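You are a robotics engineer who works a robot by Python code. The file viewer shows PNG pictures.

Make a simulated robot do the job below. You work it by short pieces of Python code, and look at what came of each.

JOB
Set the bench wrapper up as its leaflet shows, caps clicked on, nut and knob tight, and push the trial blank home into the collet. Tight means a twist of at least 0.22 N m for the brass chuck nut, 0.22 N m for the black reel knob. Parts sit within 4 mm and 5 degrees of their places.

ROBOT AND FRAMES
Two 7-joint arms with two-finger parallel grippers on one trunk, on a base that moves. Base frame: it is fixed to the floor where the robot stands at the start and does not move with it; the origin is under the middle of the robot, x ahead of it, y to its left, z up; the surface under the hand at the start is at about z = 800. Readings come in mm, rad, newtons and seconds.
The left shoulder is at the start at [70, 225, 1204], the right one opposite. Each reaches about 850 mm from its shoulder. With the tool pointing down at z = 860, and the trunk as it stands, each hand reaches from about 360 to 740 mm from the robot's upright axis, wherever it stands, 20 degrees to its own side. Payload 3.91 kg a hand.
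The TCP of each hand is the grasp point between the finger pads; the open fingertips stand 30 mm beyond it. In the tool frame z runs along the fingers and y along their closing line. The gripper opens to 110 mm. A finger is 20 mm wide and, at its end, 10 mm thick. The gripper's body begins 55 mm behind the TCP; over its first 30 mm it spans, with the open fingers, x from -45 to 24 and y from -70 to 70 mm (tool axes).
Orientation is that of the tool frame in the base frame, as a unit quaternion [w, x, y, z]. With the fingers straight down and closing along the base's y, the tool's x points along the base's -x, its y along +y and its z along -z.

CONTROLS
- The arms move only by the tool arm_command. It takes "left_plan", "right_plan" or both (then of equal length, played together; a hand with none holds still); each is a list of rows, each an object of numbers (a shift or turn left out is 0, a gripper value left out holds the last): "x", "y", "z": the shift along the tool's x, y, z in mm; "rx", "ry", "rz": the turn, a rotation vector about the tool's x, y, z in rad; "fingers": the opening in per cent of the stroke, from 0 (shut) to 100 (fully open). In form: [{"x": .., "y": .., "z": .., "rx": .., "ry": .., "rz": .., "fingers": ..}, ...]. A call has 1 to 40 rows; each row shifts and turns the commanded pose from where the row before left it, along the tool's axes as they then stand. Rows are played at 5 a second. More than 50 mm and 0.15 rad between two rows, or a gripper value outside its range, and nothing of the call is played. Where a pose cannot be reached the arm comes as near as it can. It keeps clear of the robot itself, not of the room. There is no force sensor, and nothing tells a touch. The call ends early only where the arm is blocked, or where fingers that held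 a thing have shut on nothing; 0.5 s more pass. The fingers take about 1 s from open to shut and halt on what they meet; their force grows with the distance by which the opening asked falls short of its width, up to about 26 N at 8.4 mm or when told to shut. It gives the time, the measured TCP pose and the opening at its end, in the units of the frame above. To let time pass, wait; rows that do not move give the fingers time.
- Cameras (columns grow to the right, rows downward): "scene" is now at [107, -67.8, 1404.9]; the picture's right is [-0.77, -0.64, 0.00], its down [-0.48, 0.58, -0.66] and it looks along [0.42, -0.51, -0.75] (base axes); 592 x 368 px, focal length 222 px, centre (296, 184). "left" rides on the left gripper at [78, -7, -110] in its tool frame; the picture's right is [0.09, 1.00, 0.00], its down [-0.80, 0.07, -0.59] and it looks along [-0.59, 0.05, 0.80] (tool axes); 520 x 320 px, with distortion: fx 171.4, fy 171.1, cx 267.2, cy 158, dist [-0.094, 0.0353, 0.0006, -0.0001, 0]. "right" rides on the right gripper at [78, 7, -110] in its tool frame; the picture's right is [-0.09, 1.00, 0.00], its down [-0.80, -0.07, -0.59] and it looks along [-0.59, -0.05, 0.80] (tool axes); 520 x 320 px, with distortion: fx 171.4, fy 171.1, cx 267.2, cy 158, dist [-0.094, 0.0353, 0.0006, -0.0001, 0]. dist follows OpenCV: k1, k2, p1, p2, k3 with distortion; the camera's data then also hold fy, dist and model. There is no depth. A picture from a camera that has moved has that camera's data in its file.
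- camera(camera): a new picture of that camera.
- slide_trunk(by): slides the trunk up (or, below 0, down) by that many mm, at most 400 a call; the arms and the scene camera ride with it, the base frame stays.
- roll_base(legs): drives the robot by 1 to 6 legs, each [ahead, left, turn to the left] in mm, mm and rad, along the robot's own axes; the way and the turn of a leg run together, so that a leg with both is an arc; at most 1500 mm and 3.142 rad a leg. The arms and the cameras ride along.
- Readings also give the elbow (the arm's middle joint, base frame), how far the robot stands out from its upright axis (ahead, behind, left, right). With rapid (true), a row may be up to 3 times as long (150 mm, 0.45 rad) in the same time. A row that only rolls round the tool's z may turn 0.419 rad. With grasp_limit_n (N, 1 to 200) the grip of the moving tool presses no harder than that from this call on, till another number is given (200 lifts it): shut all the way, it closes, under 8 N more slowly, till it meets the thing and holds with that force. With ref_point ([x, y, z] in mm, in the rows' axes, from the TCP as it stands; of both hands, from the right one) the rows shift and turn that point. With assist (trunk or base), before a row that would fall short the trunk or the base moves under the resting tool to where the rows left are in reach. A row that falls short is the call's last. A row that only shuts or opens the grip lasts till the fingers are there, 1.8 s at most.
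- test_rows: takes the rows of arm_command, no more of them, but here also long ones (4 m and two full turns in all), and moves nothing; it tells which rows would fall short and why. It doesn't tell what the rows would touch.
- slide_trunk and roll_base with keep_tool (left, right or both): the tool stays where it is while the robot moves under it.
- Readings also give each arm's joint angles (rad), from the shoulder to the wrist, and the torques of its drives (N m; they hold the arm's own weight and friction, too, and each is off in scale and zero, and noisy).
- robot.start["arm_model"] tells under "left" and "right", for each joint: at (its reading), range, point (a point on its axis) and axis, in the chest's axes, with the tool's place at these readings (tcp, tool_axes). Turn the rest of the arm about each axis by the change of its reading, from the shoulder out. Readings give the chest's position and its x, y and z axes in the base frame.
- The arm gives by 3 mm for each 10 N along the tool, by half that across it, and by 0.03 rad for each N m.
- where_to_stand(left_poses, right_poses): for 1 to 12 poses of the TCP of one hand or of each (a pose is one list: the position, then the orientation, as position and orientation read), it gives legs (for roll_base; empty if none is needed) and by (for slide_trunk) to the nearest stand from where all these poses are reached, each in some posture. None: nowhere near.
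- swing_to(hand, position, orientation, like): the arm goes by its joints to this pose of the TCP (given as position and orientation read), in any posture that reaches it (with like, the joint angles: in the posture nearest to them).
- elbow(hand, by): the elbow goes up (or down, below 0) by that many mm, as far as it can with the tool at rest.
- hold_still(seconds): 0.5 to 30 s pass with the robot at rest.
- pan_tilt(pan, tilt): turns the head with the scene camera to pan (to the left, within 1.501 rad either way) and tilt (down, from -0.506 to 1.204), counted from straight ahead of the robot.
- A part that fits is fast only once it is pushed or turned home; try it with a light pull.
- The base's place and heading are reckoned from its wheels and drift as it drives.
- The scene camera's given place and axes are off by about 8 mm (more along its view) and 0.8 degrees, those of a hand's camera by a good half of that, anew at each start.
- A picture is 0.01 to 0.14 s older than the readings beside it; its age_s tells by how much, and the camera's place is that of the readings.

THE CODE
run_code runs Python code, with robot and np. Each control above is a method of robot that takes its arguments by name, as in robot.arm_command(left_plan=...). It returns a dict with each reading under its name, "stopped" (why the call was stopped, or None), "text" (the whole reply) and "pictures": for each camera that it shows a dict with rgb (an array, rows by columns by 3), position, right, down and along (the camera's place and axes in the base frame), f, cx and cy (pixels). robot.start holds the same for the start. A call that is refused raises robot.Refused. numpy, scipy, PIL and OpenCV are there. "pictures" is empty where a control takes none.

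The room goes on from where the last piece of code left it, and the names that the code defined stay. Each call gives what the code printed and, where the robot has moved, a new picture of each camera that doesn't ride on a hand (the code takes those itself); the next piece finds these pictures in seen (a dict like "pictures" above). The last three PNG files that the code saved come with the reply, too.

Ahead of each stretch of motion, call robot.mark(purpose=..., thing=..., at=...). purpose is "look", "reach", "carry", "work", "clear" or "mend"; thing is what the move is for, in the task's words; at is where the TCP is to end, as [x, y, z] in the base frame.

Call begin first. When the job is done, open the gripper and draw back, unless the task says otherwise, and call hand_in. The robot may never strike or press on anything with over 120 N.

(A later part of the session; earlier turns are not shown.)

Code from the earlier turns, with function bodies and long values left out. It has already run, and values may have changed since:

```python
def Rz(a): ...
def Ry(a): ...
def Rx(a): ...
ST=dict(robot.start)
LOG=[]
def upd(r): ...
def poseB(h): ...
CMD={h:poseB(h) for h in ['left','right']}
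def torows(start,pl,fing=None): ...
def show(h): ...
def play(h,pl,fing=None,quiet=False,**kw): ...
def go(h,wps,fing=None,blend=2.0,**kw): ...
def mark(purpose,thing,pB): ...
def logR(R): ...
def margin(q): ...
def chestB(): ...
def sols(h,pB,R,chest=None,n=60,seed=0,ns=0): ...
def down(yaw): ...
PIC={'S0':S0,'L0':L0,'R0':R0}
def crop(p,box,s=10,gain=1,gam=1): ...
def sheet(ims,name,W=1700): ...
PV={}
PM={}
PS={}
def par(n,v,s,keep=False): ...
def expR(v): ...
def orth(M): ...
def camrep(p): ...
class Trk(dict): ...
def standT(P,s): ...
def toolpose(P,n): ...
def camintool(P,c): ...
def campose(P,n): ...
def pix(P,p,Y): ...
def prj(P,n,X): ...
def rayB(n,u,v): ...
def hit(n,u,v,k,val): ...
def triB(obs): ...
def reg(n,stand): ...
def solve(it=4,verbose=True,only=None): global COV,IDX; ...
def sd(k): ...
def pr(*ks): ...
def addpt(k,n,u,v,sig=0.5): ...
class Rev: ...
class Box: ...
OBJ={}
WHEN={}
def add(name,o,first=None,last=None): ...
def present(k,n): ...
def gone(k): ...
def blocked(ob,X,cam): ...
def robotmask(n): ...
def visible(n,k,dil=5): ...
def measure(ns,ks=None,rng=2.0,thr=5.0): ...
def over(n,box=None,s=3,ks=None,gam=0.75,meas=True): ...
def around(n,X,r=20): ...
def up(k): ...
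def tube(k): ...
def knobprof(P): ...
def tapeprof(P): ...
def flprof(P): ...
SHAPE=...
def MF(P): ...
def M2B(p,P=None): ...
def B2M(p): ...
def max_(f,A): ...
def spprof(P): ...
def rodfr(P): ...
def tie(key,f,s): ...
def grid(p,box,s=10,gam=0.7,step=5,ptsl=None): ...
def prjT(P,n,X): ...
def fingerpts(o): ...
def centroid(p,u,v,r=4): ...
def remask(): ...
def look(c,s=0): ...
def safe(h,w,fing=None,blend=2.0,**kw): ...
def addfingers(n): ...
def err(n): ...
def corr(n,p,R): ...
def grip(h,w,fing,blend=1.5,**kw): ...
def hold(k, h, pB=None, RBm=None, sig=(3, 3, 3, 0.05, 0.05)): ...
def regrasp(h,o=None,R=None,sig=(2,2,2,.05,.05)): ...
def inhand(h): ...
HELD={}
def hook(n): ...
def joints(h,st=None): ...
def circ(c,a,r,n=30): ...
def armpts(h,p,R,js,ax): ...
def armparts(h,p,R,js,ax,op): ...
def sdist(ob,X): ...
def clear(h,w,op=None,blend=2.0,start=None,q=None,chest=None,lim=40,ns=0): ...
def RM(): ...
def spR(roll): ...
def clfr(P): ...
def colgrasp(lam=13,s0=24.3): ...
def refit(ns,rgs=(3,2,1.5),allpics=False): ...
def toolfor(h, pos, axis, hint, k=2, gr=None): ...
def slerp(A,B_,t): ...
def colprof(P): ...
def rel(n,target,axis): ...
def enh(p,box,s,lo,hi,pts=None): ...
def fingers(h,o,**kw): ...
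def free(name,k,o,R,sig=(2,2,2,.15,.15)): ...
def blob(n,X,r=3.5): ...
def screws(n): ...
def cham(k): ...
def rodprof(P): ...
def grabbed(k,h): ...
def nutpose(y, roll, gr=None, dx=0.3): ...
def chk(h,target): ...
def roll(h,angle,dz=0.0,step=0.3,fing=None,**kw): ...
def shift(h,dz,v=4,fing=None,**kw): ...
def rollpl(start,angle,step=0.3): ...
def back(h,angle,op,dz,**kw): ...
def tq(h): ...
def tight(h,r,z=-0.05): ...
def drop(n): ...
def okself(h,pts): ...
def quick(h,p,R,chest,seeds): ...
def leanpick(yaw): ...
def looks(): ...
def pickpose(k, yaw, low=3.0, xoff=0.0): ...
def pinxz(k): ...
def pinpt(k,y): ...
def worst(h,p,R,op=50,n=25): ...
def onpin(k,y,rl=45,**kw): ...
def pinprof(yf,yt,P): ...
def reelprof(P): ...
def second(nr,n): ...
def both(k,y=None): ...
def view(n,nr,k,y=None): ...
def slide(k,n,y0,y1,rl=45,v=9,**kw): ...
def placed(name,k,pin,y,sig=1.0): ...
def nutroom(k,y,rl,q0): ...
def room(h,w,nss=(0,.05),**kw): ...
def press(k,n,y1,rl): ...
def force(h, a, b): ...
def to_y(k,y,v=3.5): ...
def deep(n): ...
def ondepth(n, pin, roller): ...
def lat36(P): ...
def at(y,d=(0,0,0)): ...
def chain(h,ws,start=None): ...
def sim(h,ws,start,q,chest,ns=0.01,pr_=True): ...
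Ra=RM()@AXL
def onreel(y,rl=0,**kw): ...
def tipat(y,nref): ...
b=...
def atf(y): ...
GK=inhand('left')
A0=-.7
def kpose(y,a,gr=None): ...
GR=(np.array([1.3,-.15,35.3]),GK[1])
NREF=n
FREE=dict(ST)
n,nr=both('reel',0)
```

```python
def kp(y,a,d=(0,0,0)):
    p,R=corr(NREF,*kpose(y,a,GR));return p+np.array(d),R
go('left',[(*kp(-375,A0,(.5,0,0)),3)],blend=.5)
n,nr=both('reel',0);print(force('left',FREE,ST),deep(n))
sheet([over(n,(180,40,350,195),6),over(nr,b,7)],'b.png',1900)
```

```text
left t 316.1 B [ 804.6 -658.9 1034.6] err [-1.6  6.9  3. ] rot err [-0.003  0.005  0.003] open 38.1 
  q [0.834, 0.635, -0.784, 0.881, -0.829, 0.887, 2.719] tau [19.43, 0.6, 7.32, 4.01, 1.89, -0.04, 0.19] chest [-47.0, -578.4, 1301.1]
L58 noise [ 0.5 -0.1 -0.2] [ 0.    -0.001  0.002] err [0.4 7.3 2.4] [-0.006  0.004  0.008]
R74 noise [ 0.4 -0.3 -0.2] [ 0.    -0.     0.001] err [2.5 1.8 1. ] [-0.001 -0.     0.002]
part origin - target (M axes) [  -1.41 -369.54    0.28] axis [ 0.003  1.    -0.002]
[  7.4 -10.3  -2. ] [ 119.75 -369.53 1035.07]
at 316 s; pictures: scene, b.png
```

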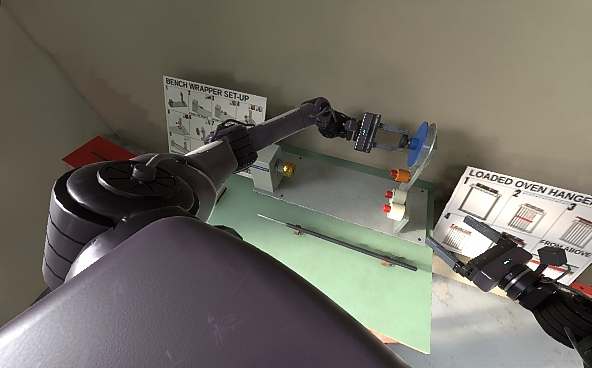

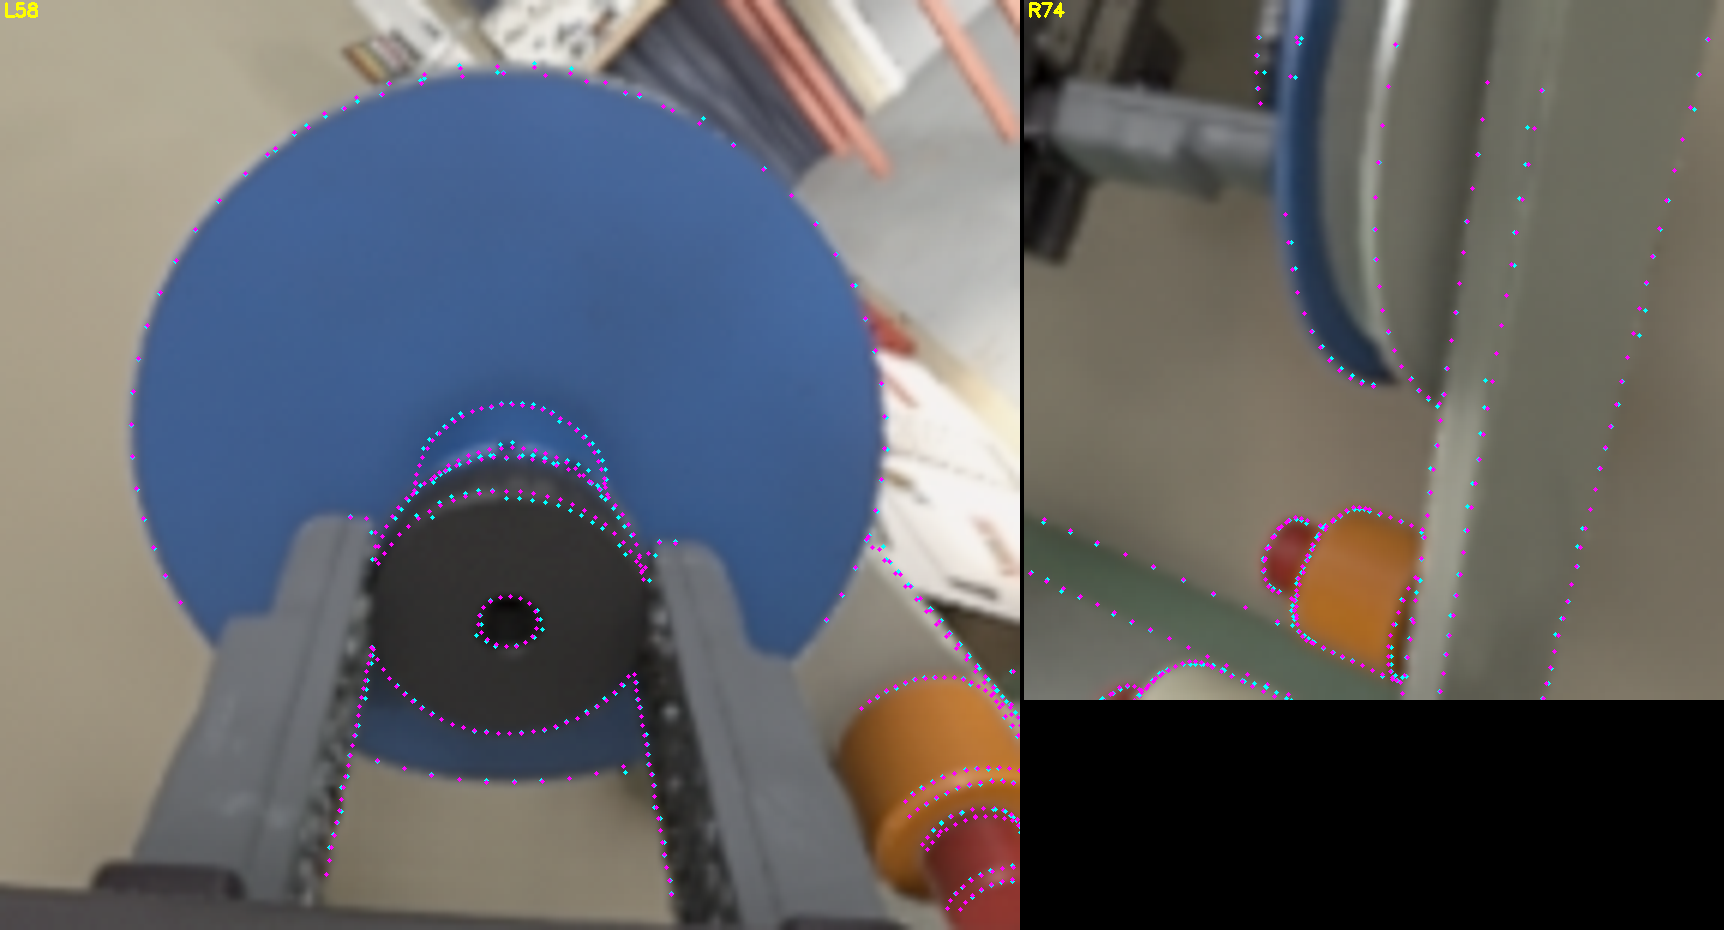

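```python
EK=expR([-.001,0,.005])
def kt(y,a,d=(0,0,0)): return pinpt('reel',y+35.3)-[3.0,1.9,2.3]+np.array(d),EK.T@Ra@Rz(a)
def stroke(y1,a0,a1,step=.3):
    p0=CMD['left'][0];n=int(np.ceil(abs(a1-a0)/step))+1;w=np.r_[.45,np.ones(n-2),.45];s=np.cumsum(w)/w.sum()
    # first a short row that shifts and starts the roll, then pure rolls
    return [kt(y1,a0+(a1-a0)*u) for u in s]
A1=2.25
pl=stroke(-374,A0,A1,.29);print(torows(CMD['left'],pl)[:3])
mark('work','screw the black reel knob on',kt(-376,0)[0])
r=play('left',pl)
n=look('left');screws(n);refit([n],(2,1.5));print(deep(n),tq('left'))
sheet([over(n,None,3)],'b.png',1900)
```

```text
[{'x': 2.36972, 'y': 0.81666, 'z': -0.88019, 'rx': 0.00681, 'ry': -0.00599, 'rz': 0.12678}, {'x': 0.0, 'y': 0.0, 'z': 0.0, 'rx': -0.0, 'ry': 0.0, 'rz': 0.27064}, {'x': 0.0, 'y': 0.0, 'z': 0.0, 'rx': -0.0, 'ry': -0.0, 'rz': 0.27064}]
left t 318.8 B [ 803.2 -660.1 1036.1] err [-0.7  4.8  3.6] rot err [ 0.     0.004 -0.006] open 38.1 
  q [0.998, 0.796, -1.428, 1.058, 0.138, 0.963, 0.532] tau [18.27, 1.44, 8.13, 1.54, 1.68, -0.74, 0.07] chest [-46.4, -579.1, 1300.8]
L59 noise [0.5 0.7 0. ] [0.001 0.    0.   ] err [1.8 6.2 3. ] [0.002 0.005 0.001]
[ 120.47 -369.73 1034.26] 0.07
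at 319 s; pictures: scene, b.png
```

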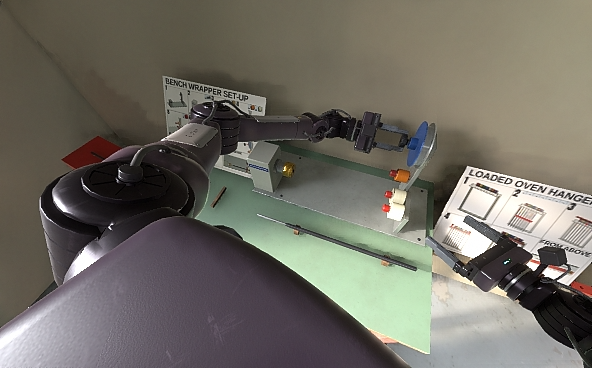

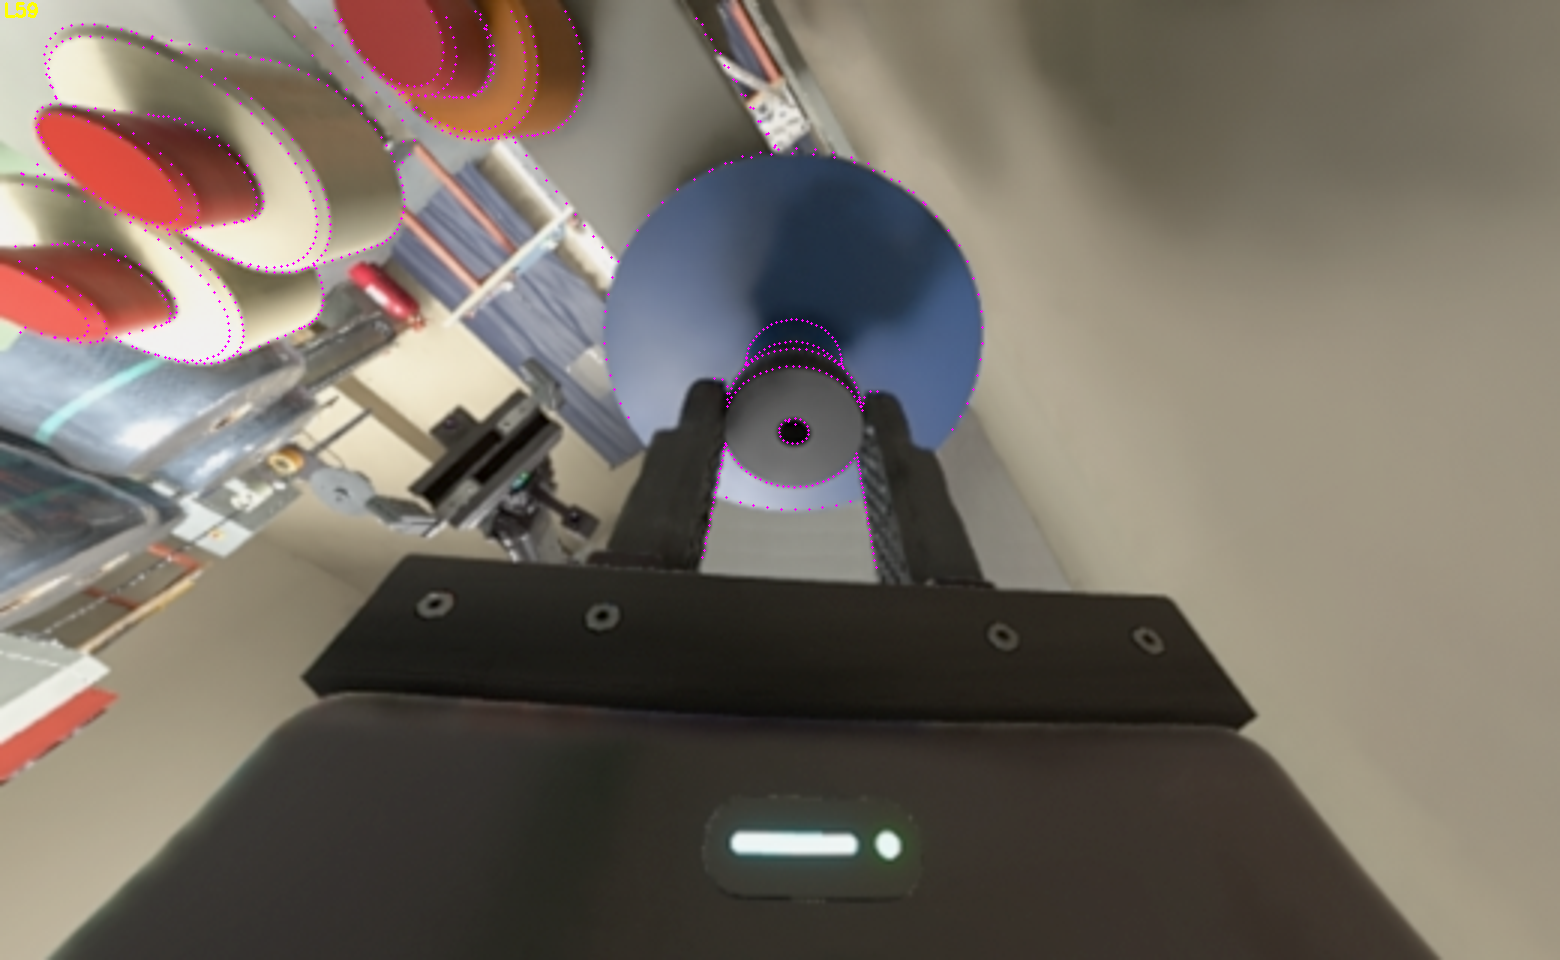

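```python
def rewind(y,op=50):
    pl=[kt(y,A1)]+stroke(y,A1,A0,.38);pl.append(pl[-1])
    return pl
o_,R_=OBJ['h_'+n].fr(PV);HELD.pop('left')
YK=-376.5
pl=[kt(-370.5,A1),kt(-370.5,A1)]+stroke(YK,A1,A0,.33);pl.append(pl[-1])
print([round(r_['rz'],3) for r_ in torows(CMD['left'],pl)])
r=play('left',pl,{1:50,len(pl)-1:0})
def knobat(y0):
    for k in [k for k in OBJ if k.startswith('knobP') and WHEN[k][1]>1e8]: gone(k)
    nm='knobP%d'%len(PIC);placed(nm,'knob','reel',y0,3.0);PM['y_'+nm][:]=[-.4,y0,0];PS['y_'+nm][:]=[.05,3,.05]
    n=look('left');screws(n);refit([n],(2,1.5,1.2));print('knob y',PV['y_'+nm].round(2),'flange',PV['y_flangeP'].round(2),'tq',tq('left'));return n,PV['y_'+nm][1]
n,yk=knobat(-371.5)
o,Rk=OBJ['h_L58'].fr(PV);print(ondepth('L58','reel','flangeP'),ondepth('L59','reel','flangeP'))
sheet([over('L58',(220,85,310,175),9),over(n,(220,85,310,175),9)],'b.png',1900)
```

```text
[0.0, 0.0, -0.149, -0.331, -0.331, -0.331, -0.331, -0.331, -0.331, -0.331, -0.331, -0.149, 0.0]
left t 323.1 B [ 803.9 -666.4 1034.5] err [0.1 1.  2. ] rot err [0.002 0.001 0.003] open 38.6 
  q [0.808, 0.623, -0.726, 0.904, -0.859, 0.836, 2.693] tau [17.66, 4.6, 6.89, 3.62, 1.06, 0.72, 0.13] chest [-47.1, -581.8, 1301.8]
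L60 noise [ 0.1  0.2 -0. ] [ 0.001 -0.     0.001] err [1.7 1.5 2.5] [0.001 0.002 0.008]
knob y [  -0.41 -371.35   -0.02] flange [  -0.91 -408.94   -0.53] tq 0.13
([-371.17, -370.7], np.float64(38.24)) ([-369.72, -369.86], np.float64(39.08))
at 323 s; pictures: scene, b.png
```

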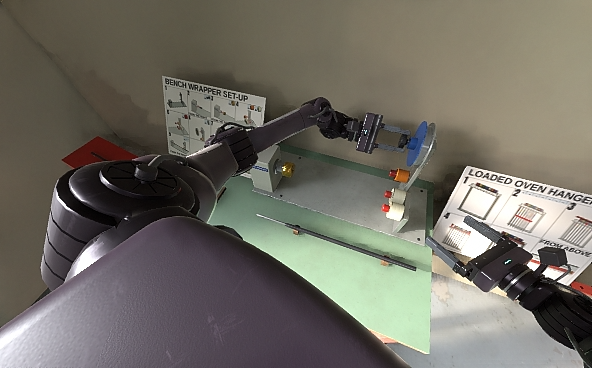

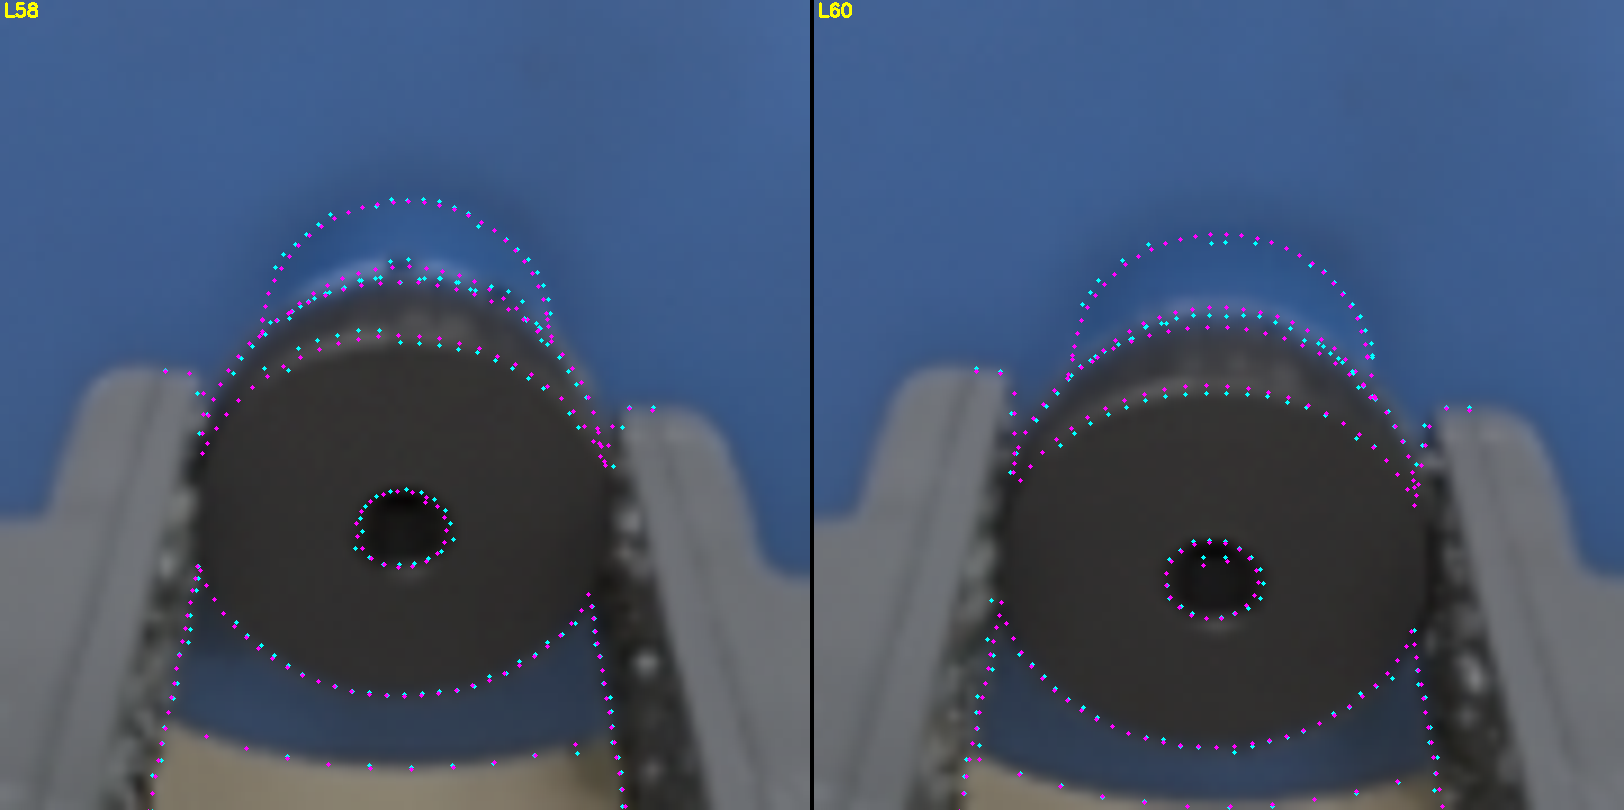

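```python
HIST=[yk]
def cycle(push=2.5):
    global YK,yk,n
    r=play('left',stroke(YK-push,A0,A1,.3),quiet=True);print('end of stroke: tq',tq('left'),r['stopped'],(poseB('left')[0]-CMD['left'][0]).round(1))
    if r['stopped'] or abs(tq('left')-.13)>.2: return False
    YK-=.8
    pl=[kt(YK,A1)]+stroke(YK,A1,A0,.38);pl=[CMD['left']]+pl[1:]+[pl[-1]]
    pl[1]=kt(YK,A1-.14)
    r=play('left',pl,{0:50,len(pl)-1:0},quiet=True)
    n,yk=knobat(yk-.7);HIST.append(yk);return not r['stopped']
print([round(r_['rz'],3) for r_ in torows(kt(YK,A1),stroke(YK,A1,A0,.38))])
for i in range(2):
    if not cycle(): break
print(np.round(HIST,2));show('left')
sheet([over(n,(220,85,310,175),9)],'b.png',1900)
```

```text
[-0.168, -0.373, -0.373, -0.373, -0.373, -0.373, -0.373, -0.373, -0.168]
end of stroke: tq 0.07 None [-1.   2.4  3.5]
L61 noise [ 0.3 -0.3  0.6] [-0.    -0.     0.002] err [2.8 1.8 1.5] [-0.002  0.005  0.009]
knob y [  -0.42 -371.95   -0.02] flange [  -0.9  -408.9    -0.52] tq 0.11
end of stroke: tq 0.06 None [-1.3  2.3  3.4]
L62 noise [ 0.3 -0.9  0.1] [-0.001 -0.     0.001] err [1.4 0.7 2.8] [0.001 0.005 0.006]
knob y [  -0.41 -372.42   -0.01] flange [  -0.91 -408.9    -0.52] tq 0.12
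[-371.35 -371.95 -372.42]
left t 336.6 B [ 802.8 -668.3 1035.2] err [-1.   0.6  2.7] rot err [ 0.001  0.004 -0.   ] open 38.8 
  q [0.81, 0.618, -0.724, 0.904, -0.862, 0.833, 2.693] tau [18.24, 4.74, 7.22, 3.75, 1.1, 0.65, 0.12] chest [-47.1, -580.8, 1300.3]
at 337 s; pictures: scene, b.png
```

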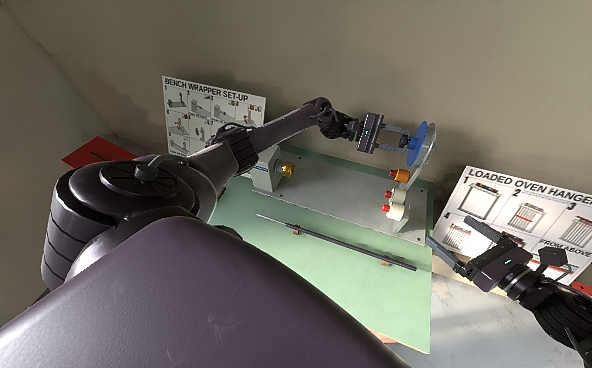

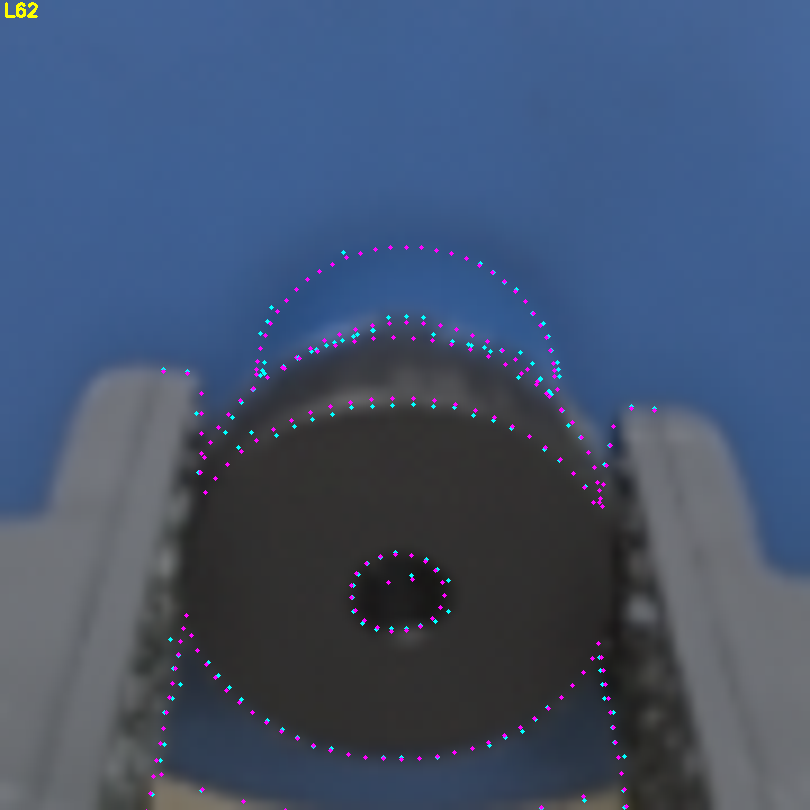

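```python
def cycle(push=1.8,g=34.5):
    global YK,yk,n
    r=play('left',stroke(YK-push,A0,A1,.33),quiet=True);print('end of stroke: tq',tq('left'),r['stopped'],(poseB('left')[0]-CMD['left'][0]).round(1),logR(CMD['left'][1].T@poseB('left')[1]).round(3),ST['left_opening'])
    if r['stopped'] or tq('left')<-.04: return False
    YK-=.5
    pl=[CMD['left']]+stroke(YK,A1,A0,.38);pl.append(pl[-1])
    pl[1]=kt(YK,A1-.14)
    r=play('left',pl,{0:50,len(pl)-1:g},quiet=True)
    n,yk=knobat(yk-.55);HIST.append(yk);return not r['stopped'] and HIST[-2]-HIST[-1]>.25
for i in range(4):
    if not cycle(): break
print(np.round(HIST,2));show('left')
sheet([over(n,(220,85,310,175),9)],'b.png',1900)
```

```text
end of stroke: tq 0.09 None [-0.3  2.3  2. ] [0.003 0.003 0.003] 38.8
L63 noise [ 0.4 -0.1  0.3] [0.    0.    0.001] err [1.7 0.4 2.7] [0.001 0.004 0.003]
knob y [  -0.42 -372.93   -0.02] flange [  -0.9  -408.9    -0.51] tq 0.07
end of stroke: tq 0.07 None [-0.   1.3  2.5] [ 0.002 -0.003  0.001] 38.8
L64 noise [ 0.3  0.4 -0.2] [-0.    -0.     0.001] err [2.2 1.1 2.4] [0.002 0.006 0.003]
knob y [  -0.41 -373.44   -0.02] flange [  -0.89 -408.92   -0.48] tq 0.22
end of stroke: tq 0.07 None [-0.   2.3  2.9] [ 0.003 -0.002 -0.003] 39.1
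L65 noise [ 0.4 -0.3  0.2] [-0.     0.     0.002] err [1.8 0.5 2.5] [0.001 0.004 0.006]
knob y [  -0.42 -374.14   -0.02] flange [  -0.87 -408.9    -0.47] tq 0.14
end of stroke: tq 0.08 None [0.1 0.9 2. ] [ 0.001 -0.005 -0.003] 38.7
L66 noise [-0.1  0.2  0.1] [-0.     0.     0.001] err [2.  0.6 2.4] [0.001 0.004 0.006]
knob y [  -0.41 -374.64   -0.01] flange [  -0.85 -408.91   -0.47] tq 0.23
[-371.35 -371.95 -372.42 -372.93 -373.44 -374.14 -374.64]
left t 360.9 B [ 804.  -671.1 1034.4] err [ 0.3 -0.1  1.9] rot err [0.003 0.003 0.001] open 38.7 
  q [0.813, 0.613, -0.721, 0.899, -0.867, 0.826, 2.688] tau [19.17, 5.07, 8.38, 4.42, 1.23, 1.01, 0.23] chest [-47.2, -581.1, 1300.4]
at 361 s; pictures: scene, b.png
```

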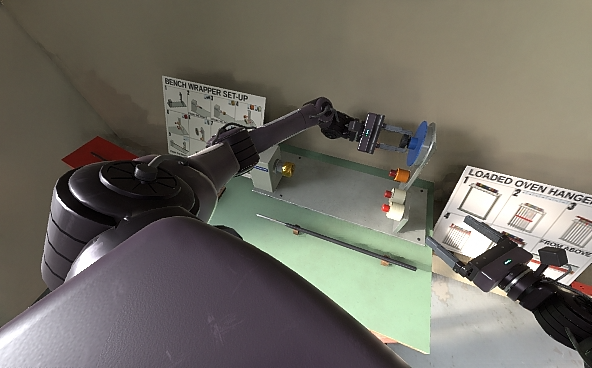

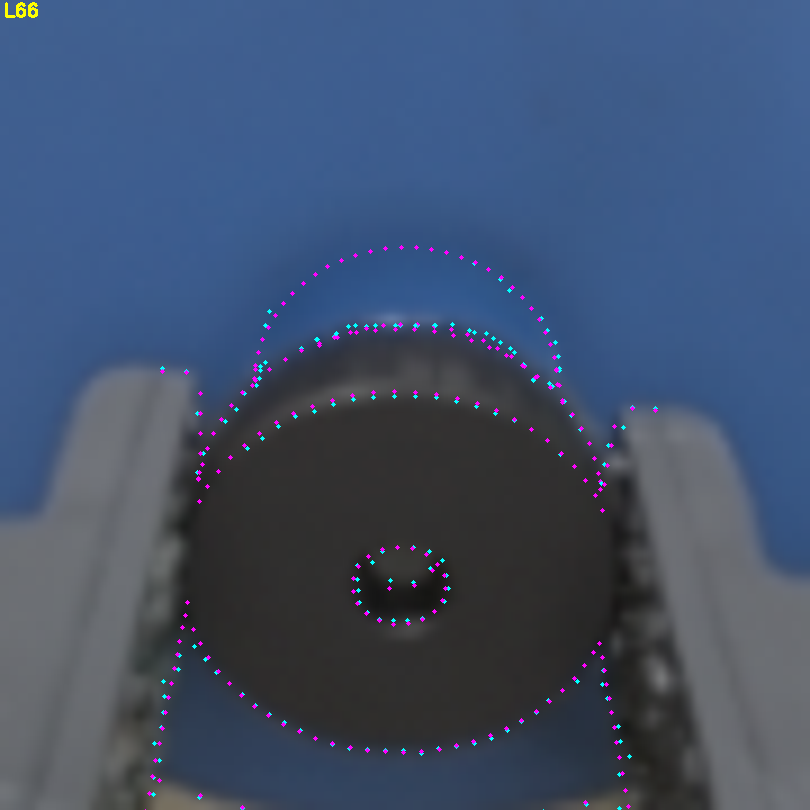

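```python
for i in range(3):
    if not cycle(): break
print(np.round(HIST,2));show('left')
```

```text
end of stroke: tq 0.07 None [0.  1.  2.2] [ 0.002 -0.004 -0.   ] 38.7
L67 noise [-0.2  0.2 -1. ] [-0.    -0.     0.001] err [2.1 0.4 2.4] [-0.     0.005  0.003]
knob y [  -0.41 -375.12   -0.01] flange [  -0.84 -408.93   -0.46] tq 0.23
end of stroke: tq -0.17 None [-0.9  0.2  3.2] [ 0.004 -0.006 -0.009] 39.5
[-371.35 -371.95 -372.42 -372.93 -373.44 -374.14 -374.64 -375.12]
left t 369.3 B [ 802.7 -673.1 1035.7] err [-0.9  0.2  3.2] rot err [-0.002  0.009 -0.006] open 39.5 
  q [1.018, 0.766, -1.463, 1.037, 0.178, 0.953, 0.569] tau [19.28, 3.98, 10.17, 0.04, 2.53, -0.11, -0.17] chest [-46.3, -582.3, 1301.2]
at 369 s; pictures: scene
```

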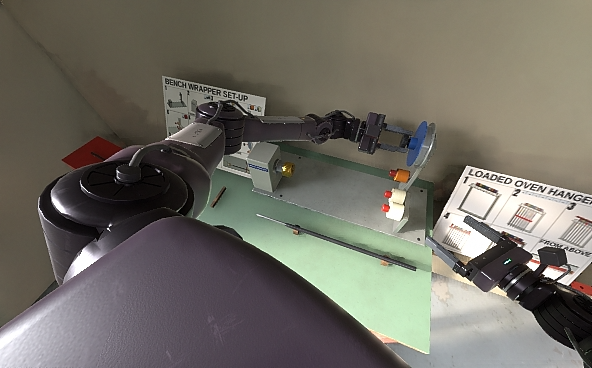

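```python
mark('work','tighten the black reel knob',CMD['left'][0])
fingers('left',0,quiet=True);print(tq('left'),ST['left_opening'])
AK=A1
def nip(da):
    global AK
    pl=[kt(YK-1.8,AK+da*u) for u in(.5,1)];AK+=da
    r=play('left',pl,quiet=True);print(round(AK,2),'tq',tq('left'),r['stopped'],logR(CMD['left'][1].T@poseB('left')[1]).round(3),ST['left_opening'],ST['left_joint torques']);return r
r=nip(.1)
```

```text
0.0 38.8
2.35 tq -0.22 None [ 0.003 -0.002 -0.021] 38.9 [19.82, 5.03, 9.66, 0.0, 2.52, -0.32, -0.22]
at 371 s; pictures: scene
```

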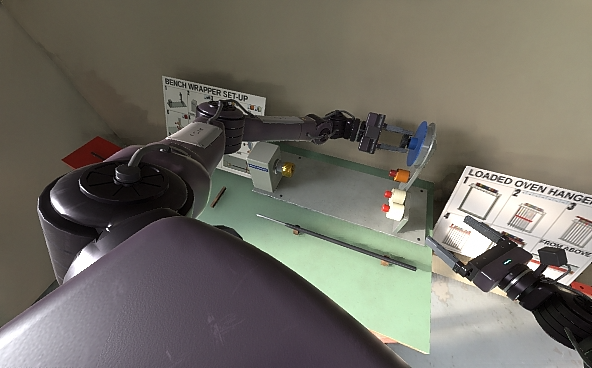

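```python
na=look('left')
r=nip(.1)
nb=look('left');screws(nb);refit([nb],(2,1.5))
sheet([crop(PIC[k],(225,105,305,185),9,1.5,.7) for k in(na,nb)],'a.png',1900)
```

```text
2.45 tq -0.09 None [ 0.005  0.    -0.012] 38.6 [19.34, 3.66, 10.0, -0.1, 2.6, 0.11, -0.09]
L69 noise [ 0.9  0.  -0.4] [0.002 0.002 0.   ] err [2.2 1.  2.5] [0.006 0.015 0.003]
at 371 s; pictures: scene, a.png
```

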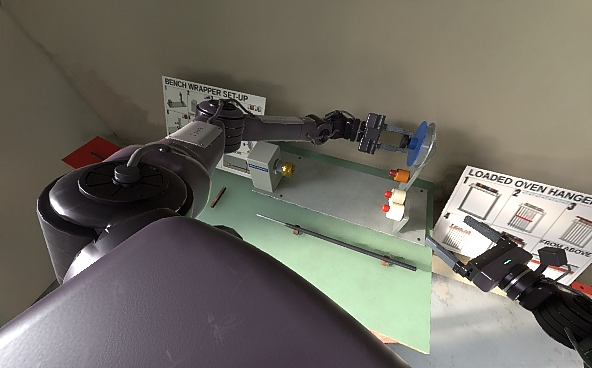

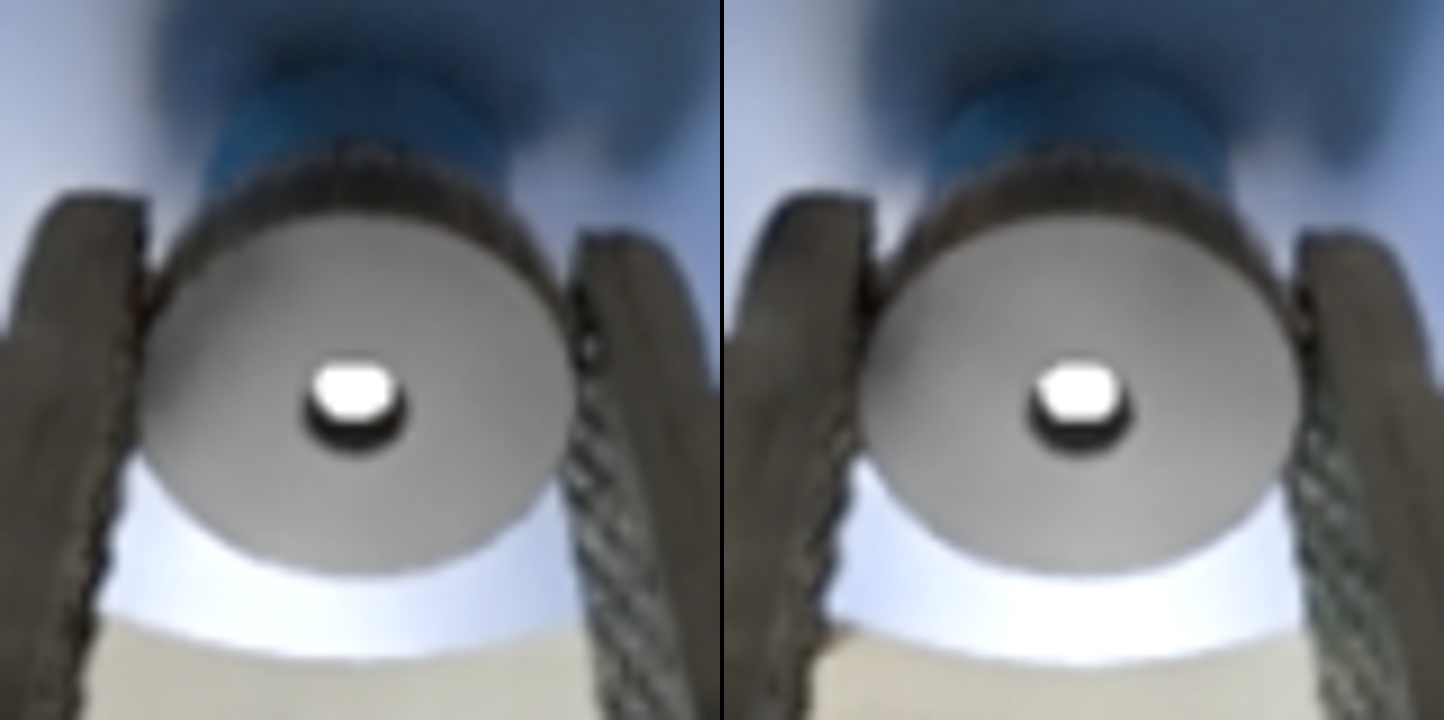

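```python
for l in LOG:
    if 'right_joint torques' in l and 'time_s' in l and 60<l['time_s']<135:
        print(l['time_s'],'q7',l['right_joint angles'][6],'tq7',l['right_joint torques'][6],'op',l['right_opening'],l.get('stopped'))
```

```text
60.2 q7 -2.667 tq7 -0.04 op 47.4 None
63.0 q7 -0.401 tq7 0.0 op 47.4 None
63.6 q7 -0.4 tq7 -0.08 op 47.4 None
68.9 q7 -2.379 tq7 -0.02 op 47.8 None
70.7 q7 -1.3 tq7 -0.02 op 47.7 None
72.2 q7 -0.375 tq7 -0.01 op 47.7 None
78.0 q7 -2.4 tq7 -0.02 op 47.8 None
79.7 q7 -1.415 tq7 -0.05 op 47.8 None
81.5 q7 -0.393 tq7 -0.07 op 47.8 None
85.9 q7 -2.391 tq7 0.02 op 47.8 None
87.7 q7 -1.407 tq7 -0.01 op 47.8 None
89.5 q7 -0.394 tq7 -0.17 op 47.8 None
94.3 q7 -2.389 tq7 -0.06 op 47.8 None
96.1 q7 -1.396 tq7 -0.02 op 47.8 None
97.9 q7 -0.405 tq7 -0.01 op 47.8 None
102.8 q7 -2.416 tq7 -0.04 op 47.7 None
104.5 q7 -1.428 tq7 -0.02 op 47.7 None
106.3 q7 -0.382 tq7 0.25 op 47.8 None
107.1 q7 -0.272 tq7 0.34 op 47.8 None
108.2 q7 -0.215 tq7 0.09 op 47.7 None
113.4 q7 -2.061 tq7 -0.02 op 47.9 None
114.8 q7 -1.857 tq7 0.57 op 47.6 None
118.6 q7 -1.95 tq7 -0.04 op 110.0 None
121.1 q7 -1.946 tq7 -0.07 op 110.0 None
123.5 q7 -1.946 tq7 -0.1 op 110.0 None
125.1 q7 -1.946 tq7 -0.05 op 110.0 None
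130.6 q7 -1.944 tq7 -0.07 op 110.0 None
133.3 q7 -1.944 tq7 -0.06 op 110.0 None
at 371 s; pictures: none, as the robot has not moved
```

```python
YK-=1.0
pl=[CMD['left']]+stroke(YK,AK,0.0,.38);pl[1]=kt(YK,AK-.14);pl.append(pl[-1])
r=play('left',pl,{0:50,len(pl)-1:0},quiet=True);print(tq('left'),ST['left_opening'])
n,yk=knobat(yk-.5);na=n
r=play('left',[kt(YK,a) for a in(.12,.3,.48,.6)],quiet=True);AK=.6
print('tq',tq('left'),r['stopped'],logR(CMD['left'][1].T@poseB('left')[1]).round(3),ST['left_opening'])
n,yk=knobat(yk);nb=n
sheet([crop(PIC[k],(225,105,305,185),11,2,.8) for k in(na,nb)],'a.png',1900)
```

```text
0.11 39.0
L70 noise [-0.   0.3 -0.4] [-0.001  0.002 -0.   ] err [2.6 1.9 2.2] [0.    0.009 0.007]
knob y [  -0.39 -375.33    0.01] flange [  -0.81 -408.87   -0.46] tq 0.11
tq -0.2 None [ 0.002  0.003 -0.013] 38.4
L71 noise [ 0.2  0.9 -0.5] [-0.001  0.001  0.   ] err [3.2 1.3 2.7] [-0.     0.014  0.002]
knob y [  -0.41 -375.59    0.01] flange [  -0.8  -408.9    -0.47] tq -0.2
at 377 s; pictures: scene, a.png
```

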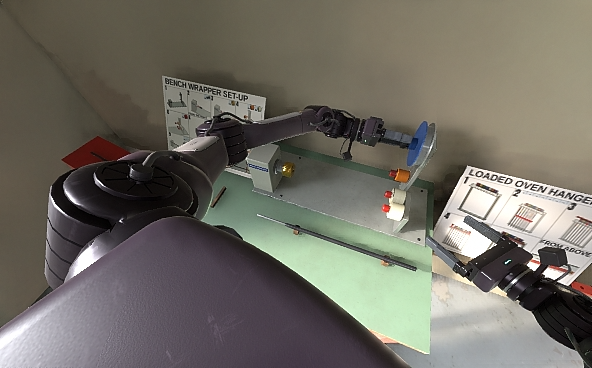

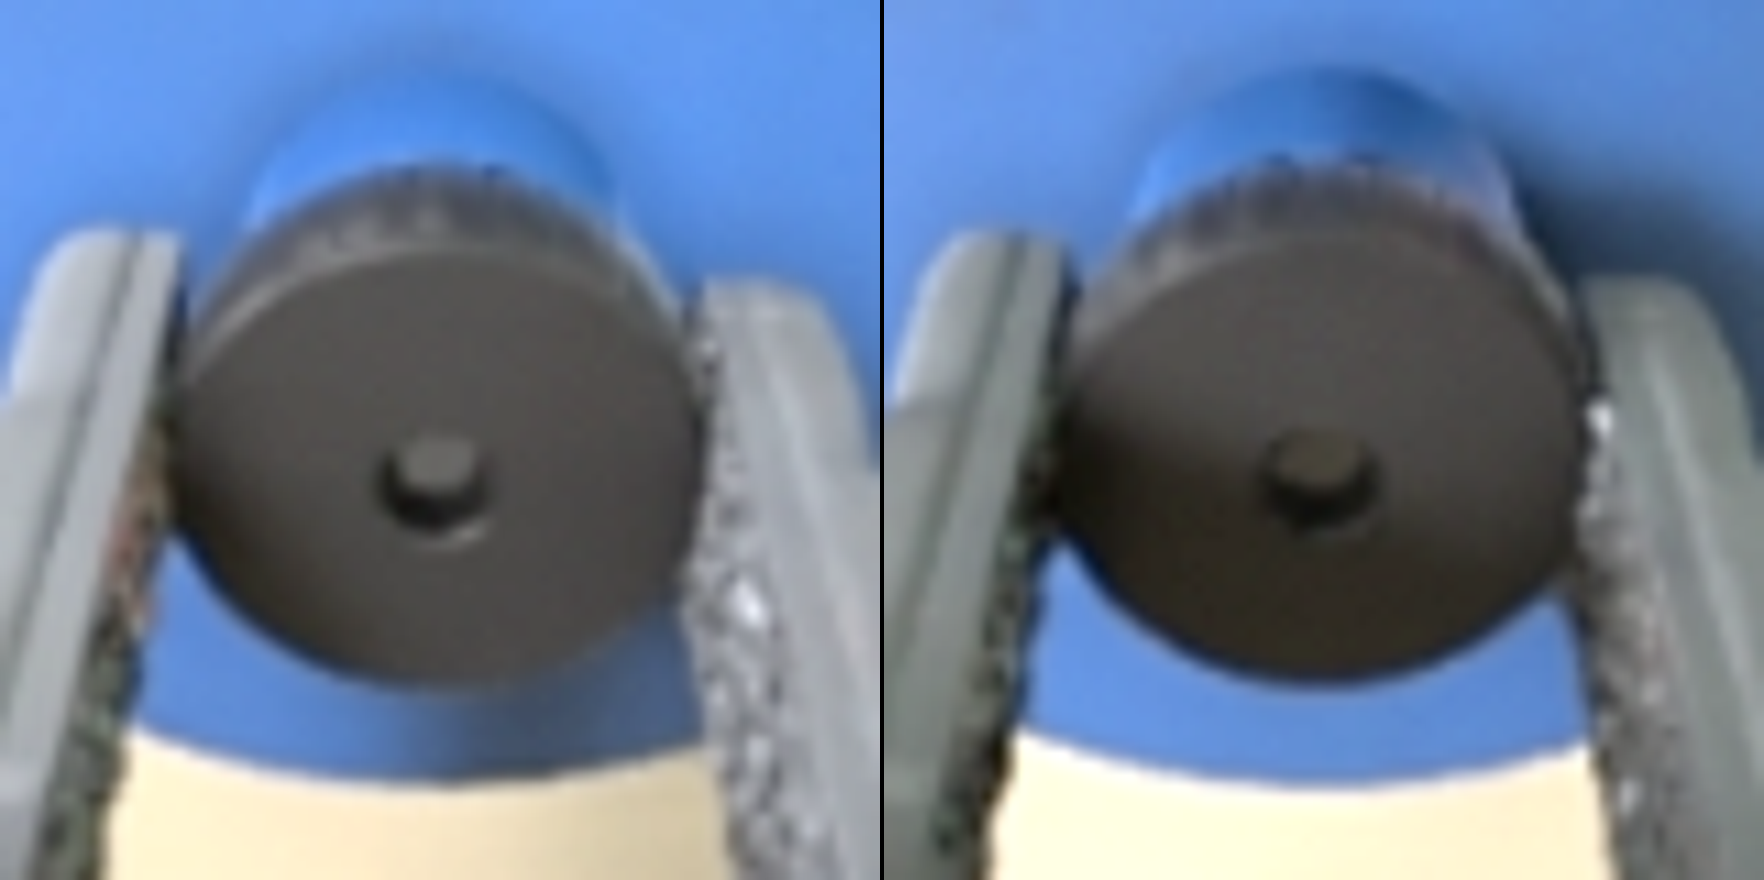

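```python
SHAPE['rod']=(rodprof,[2,4],[3]);pr('rod','rodsh','sp','q_nut2','q_collet4','collet','nut')
o,Rr=rodfr(PV);print(o,Rr[:,2],CMD['right'][0],CMD['right'][1].round(2))
SG=255;gp=o+Rr[:,2]*SG
for yw in(-np.pi/2,np.pi/2):
    R=down(yw+PV['rod'][3])
    for nm,pp,RR in(('pick',gp+[0,0,18],R),('pre',M2B([0,-78-SG,934]),R),('home',M2B([0,0-SG,934]),R),('home lean',M2B([-5,0-SG,933]),Ry(-.25)@R)):
        s=sols('right',pp,RR,n=14);print(round(yw,2),nm,len(s),[q.round(2).tolist() for q,_ in sorted(s,key=lambda x:-margin(x[0]).min())[:2]])
```

```text
rod [ 539.67 -314.74  829.03   -0.02   -0.  ] +- [0.18 1.08 0.18 0.   0.  ]
rodsh [  3.34  99.91   5.91 499.24   6.19   5.97] +- [0.13 1.07 0.05 1.08 0.05 2.96]
sp [915.75  25.43  13.34  15.72  46.24  12.28] +- [0.14 0.06 0.19 0.05 0.15 0.08]
q_nut2 [ 688.55 -360.02  915.41    0.      0.  ] +- [0.19 0.48 0.2  0.   0.  ]
q_collet4 [ 688.64 -333.65  915.45    0.     -0.  ] +- [0.61 0.37 0.61 0.02 0.02]
collet [48.41 10.49 14.09 11.97  5.33  1.94] +- [0.11 0.05 0.04 0.09 0.07 0.05]
nut [28.58 23.9   7.    1.87] +- [0.11 0.04 1.   0.03]
[ 539.666 -314.742  829.034] [-0.015 -1.     0.001] [ 562.384 -834.079 1003.8  ] [[ 0.21  0.71  0.67]
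 [ 0.22 -0.71  0.67]
 [ 0.95  0.01 -0.31]]
-1.57 pick 4 [[0.24, -0.29, -0.88, 1.28, 0.09, -1.65, 2.0], [1.09, -0.3, -1.65, 0.97, -1.36, -0.42, -2.29]]
-1.57 pre 0 []
-1.57 home 0 []
-1.57 home lean 0 []
1.57 pick 1 [[1.28, -0.34, -1.93, 1.04, -1.21, -0.11, 1.02]]
1.57 pre 0 []
1.57 home 0 []
1.57 home lean 0 []
at 377 s; pictures: none, as the robot has not moved
```

```python
SG=245;gp=o+Rr[:,2]*SG;R=down(-np.pi/2+PV['rod'][3]);p=gp+[0,0,19]
Rm=RM()@down(-np.pi/2)
p0,R0=CMD['left'];pre=corr('L9',p+[0,0,45],R)
w=[(p0+[0,45,0],R0,20),([720,-585,1025],slerp(R0,R,.25)),([570,-560,950],slerp(R0,R,.9)),(pre[0]+[0,0,20],R),(*pre,25)]
m=room('left',w,nss=(0,.02,.05),op=50);print(m)
q=sim('left',w+[(p,R)],CMD['left'],np.array(ST['left_joint angles']),chestB())
w2=[(p+[0,0,60],R),(M2B([-110,-80-SG,965]),Rm),(M2B([-5,-80-SG,962]),Rm),(M2B([0,-78-SG,934.7]),Rm),(M2B([0,5-SG,934.7]),Rm)]
clear('left',w2,op=12,start=(p,R),q=q,ns=.02);chain('left',w+[(p,R)]+w2)
```

```text
19 rows; end q [ 1.23  0.82 -1.68  1.97 -1.32 -0.36  1.51] least margin (np.float64(0.12), 16, 5) 
   {'fing-knobP156': (5.4, 1), 'fing-flangeP': (9.0, 0), 'fing-reel': (20.9, 0), 'fing-tapeP': (25.4, 0)}
19 rows; end q [ 1.27  0.81 -1.73  1.97 -1.3  -0.34  1.52] least margin (np.float64(0.14), 16, 5) 
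   {'fing-knobP156': (5.4, 1), 'fing-flangeP': (9.0, 0), 'fing-reel': (20.9, 0), 'fing-tapeP': (25.4, 0)}
19 rows; end q [ 1.32  0.8  -1.8   1.98 -1.26 -0.32  1.53] least margin (np.float64(0.16), 16, 5) 
   {'fing-knobP156': (5.4, 1), 'fing-flangeP': (9.0, 0), 'fing-reel': (20.9, 0), 'fing-tapeP': (25.4, 0)}
99
   q [ 1.17  0.78 -1.74  1.86 -1.21 -0.4   1.43] margins [1.68 1.12 0.82 0.52 0.13 1.04 1.27] fail 0 max step 0.12
11 rows; end q [ 1.53  0.71 -1.85  1.52 -1.27 -0.01  1.2 ] least margin (np.float64(0.06), 3, 5) 
   {'fing-rod': (-0.8, 0), 'body-flangeP': (28.2, 6), 'fing-table': (28.7, 0), 'body-knobP156': (34.5, 7), 'body-tapeP': (34.9, 6), 'fing-cap1P': (35.6, 6)}
every row is in reach
at 377 s; pictures: scene
```

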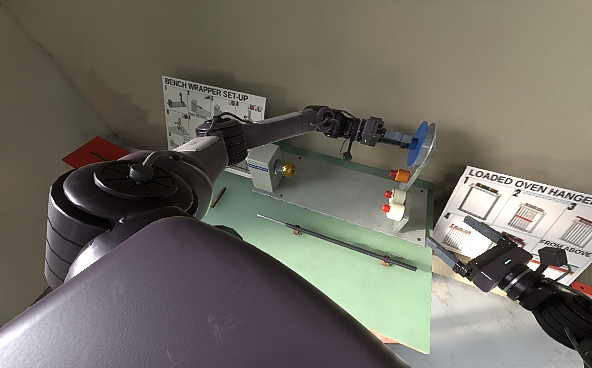

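```python
for ly,lx in((0.25,0),(0.25,.2),(0.15,.25),(0,.3)):
    L_=Ry(-ly)@Rx(-lx)@down(-np.pi/2);R=Rz(PV['rod'][3])@L_;Rm=RM()@L_;p=gp-R[:,2]*19;pre=corr('L9',p-R[:,2]*45,R)
    w=[(p0+[0,45,0],R0,20),([720,-585,1025],slerp(R0,R,.25)),([565,-555,950],slerp(R0,R,.9)),(pre[0]-R[:,2]*20,R),(*pre,25)]
    print(ly,lx,R[:,2].round(2))
    q=sim('left',w+[(p,R)],CMD['left'],np.array(ST['left_joint angles']),chestB())
    tc=lambda x,y,z:(M2B([x,y-SG,z])-Rm[:,2]*19,Rm)
    w2=[(p+[0,0,60],R),tc(-110,-80,946),tc(-5,-80,943),tc(0,-78,915.7),tc(0,5,915.7)]
    clear('left',w2,op=12,start=(p,R),q=q,ns=.02,lim=60)
```

```text
0.25 0 [ 0.25 -0.   -0.97]
   q [ 1.07  0.77 -1.71  1.97 -1.23 -0.77  1.52] margins [1.79 1.12 0.85 0.36 0.05 1.04 1.27] fail 0 max step 0.15
11 rows; end q [ 1.5   0.78 -1.83  1.73 -1.21 -0.35  1.32] least margin (np.float64(0.0), 3, 5) 
   {'fing-rod': (-3.4, 0), 'fing-table': (24.8, 0), 'fing-cap1P': (34.6, 6), 'body-flangeP': (39.1, 7), 'fing-pin1': (43.0, 6), 'fing-cap2Q': (43.2, 7), 'body-tapeP': (44.9, 7), 'fing-white1P': (48.5, 6), 'fing-pin2': (50.4, 7), 'fing-white2P': (53.6, 6), 'body-knobP156': (56.7, 7), 'body-reel': (57.7, 6)}
0.25 0.2 [ 0.24 -0.2  -0.95]
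   q [ 0.85  1.01 -1.55  2.07 -0.83 -0.77  1.07] margins [1.94 1.12 1.01 0.26 0.42 1.04 1.27] fail 0 max step 0.18
11 rows; end q [ 1.18  0.98 -1.45  1.8  -1.11 -0.4   1.06] least margin (np.float64(0.1), 4, 5) 
   {'fing-rod': (-3.4, 0), 'fing-table': (23.1, 0), 'fing-cap1P': (34.2, 6), 'fing-cap2Q': (42.0, 7), 'fing-pin1': (42.8, 6), 'fing-white1P': (46.8, 6), 'fing-pin2': (49.5, 7), 'fing-white2P': (52.7, 6), 'body-flangeP': (52.8, 6), 'body-knobP156': (59.1, 7), 'body-tapeP': (59.4, 7)}
0.15 0.25 [ 0.14 -0.25 -0.96]
   q [ 0.87  1.05 -1.53  2.04 -0.83 -0.6   1.06] margins [1.93 1.12 1.03 0.3  0.45 1.04 1.27] fail 0 max step 0.17
11 rows; end q [ 1.19  0.99 -1.44  1.74 -1.11 -0.25  1.02] least margin (np.float64(0.18), 4, 5) 
   {'fing-rod': (-2.4, 0), 'fing-table': (24.1, 0), 'fing-cap1P': (34.6, 6), 'fing-cap2Q': (41.3, 7), 'fing-pin1': (43.3, 6), 'fing-white1P': (46.6, 6), 'fing-pin2': (48.7, 7), 'body-flangeP': (51.5, 6), 'fing-white2P': (52.0, 6), 'body-knobP156': (52.7, 7), 'body-tapeP': (58.6, 6)}
0 0.3 [-0.   -0.3  -0.96]
   q [ 0.91  1.06 -1.54  1.97 -0.87 -0.37  1.07] margins [1.9  1.12 1.03 0.39 0.46 1.04 1.27] fail 0 max step 0.15
11 rows; end q [ 1.24  0.96 -1.48  1.62 -1.14 -0.04  1.  ] least margin (np.float64(0.23), 5, 5) 
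   {'fing-rod': (-0.7, 0), 'fing-table': (26.2, 0), 'fing-cap1P': (35.4, 6), 'fing-cap2Q': (40.5, 7), 'fing-pin1': (44.2, 6), 'body-knobP156': (46.0, 7), 'fing-white1P': (46.5, 6), 'fing-pin2': (47.8, 7), 'fing-white2P': (51.3, 6), 'body-flangeP': (51.4, 6), 'body-tapeP': (56.5, 6)}
at 377 s; pictures: none, as the robot has not moved
```

```python
L_=Rx(-.3)@down(-np.pi/2);R=Rz(PV['rod'][3])@L_;Rm=RM()@L_;SG=250;gp=o+Rr[:,2]*SG;p=gp-R[:,2]*19;pre=corr('L9',p-R[:,2]*45,R)
w=[(p0+[0,45,0],R0,20),([720,-585,1025],slerp(R0,R,.25)),([565,-540,950],slerp(R0,R,.9)),(pre[0]-R[:,2]*20,R),(*pre,25)]
m=room('left',w,nss=(0,.03),op=50)
if m>20:
    mark('clear','black reel knob',p0+[0,45,0])
    fingers('left',52,quiet=True)
    mark('reach','trial blank',p)
    if safe('left',w,fing={7:32}):
        n=look('left');screws(n);nr=look('right');screws(nr);ns_=look('scene');refit([n,nr,ns_]);pr('rod','rodsh')
        sheet([over(n,(60,0,460,215),4),over(nr,(0,60,400,260),4)],'a.png',1900)
```

```text
17 rows; end q [ 0.99  1.14 -1.51  2.09 -0.96 -0.33  1.15] least margin (np.float64(0.39), 14, 4) 
   {'fing-knobP156': (5.4, 1), 'fing-flangeP': (9.0, 0), 'fing-reel': (20.9, 0), 'fing-tapeP': (25.5, 0)}
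17 rows; end q [ 0.94  1.14 -1.45  2.09 -0.97 -0.34  1.14] least margin (np.float64(0.39), 14, 4) 
   {'fing-knobP156': (5.4, 1), 'fing-flangeP': (9.0, 0), 'fing-reel': (20.9, 0), 'fing-tapeP': (25.5, 0)}
left t 381.8 B [ 535.5 -543.7  892.1] err [0.5 0.2 3.8] rot err [ 0.001  0.003 -0.002] open 32.2 
  q [1.031, 1.148, -1.55, 2.103, -0.955, -0.318, 1.159] tau [9.92, 2.77, 7.19, 2.04, 0.62, 0.15, 0.11] chest [-47.2, -580.9, 1301.2]
L72 noise [ 0.6  0.3 -0.2] [ 0.     0.    -0.001] err [ 2.3 -0.1  3.4] [0.002 0.003 0.001]
R75 noise [-0.3  0.2 -0.5] [ 0.001  0.001 -0.   ] err [ 2.5 -0.2  0.2] [ 0.001  0.001 -0.   ]
rod [ 539.64 -314.74  829.05   -0.02   -0.  ] +- [0.18 1.08 0.18 0.   0.  ]
rodsh [  3.33  99.91   5.94 499.24   6.19   5.86] +- [0.13 1.07 0.04 1.08 0.05 2.96]
at 382 s; pictures: scene, a.png
```

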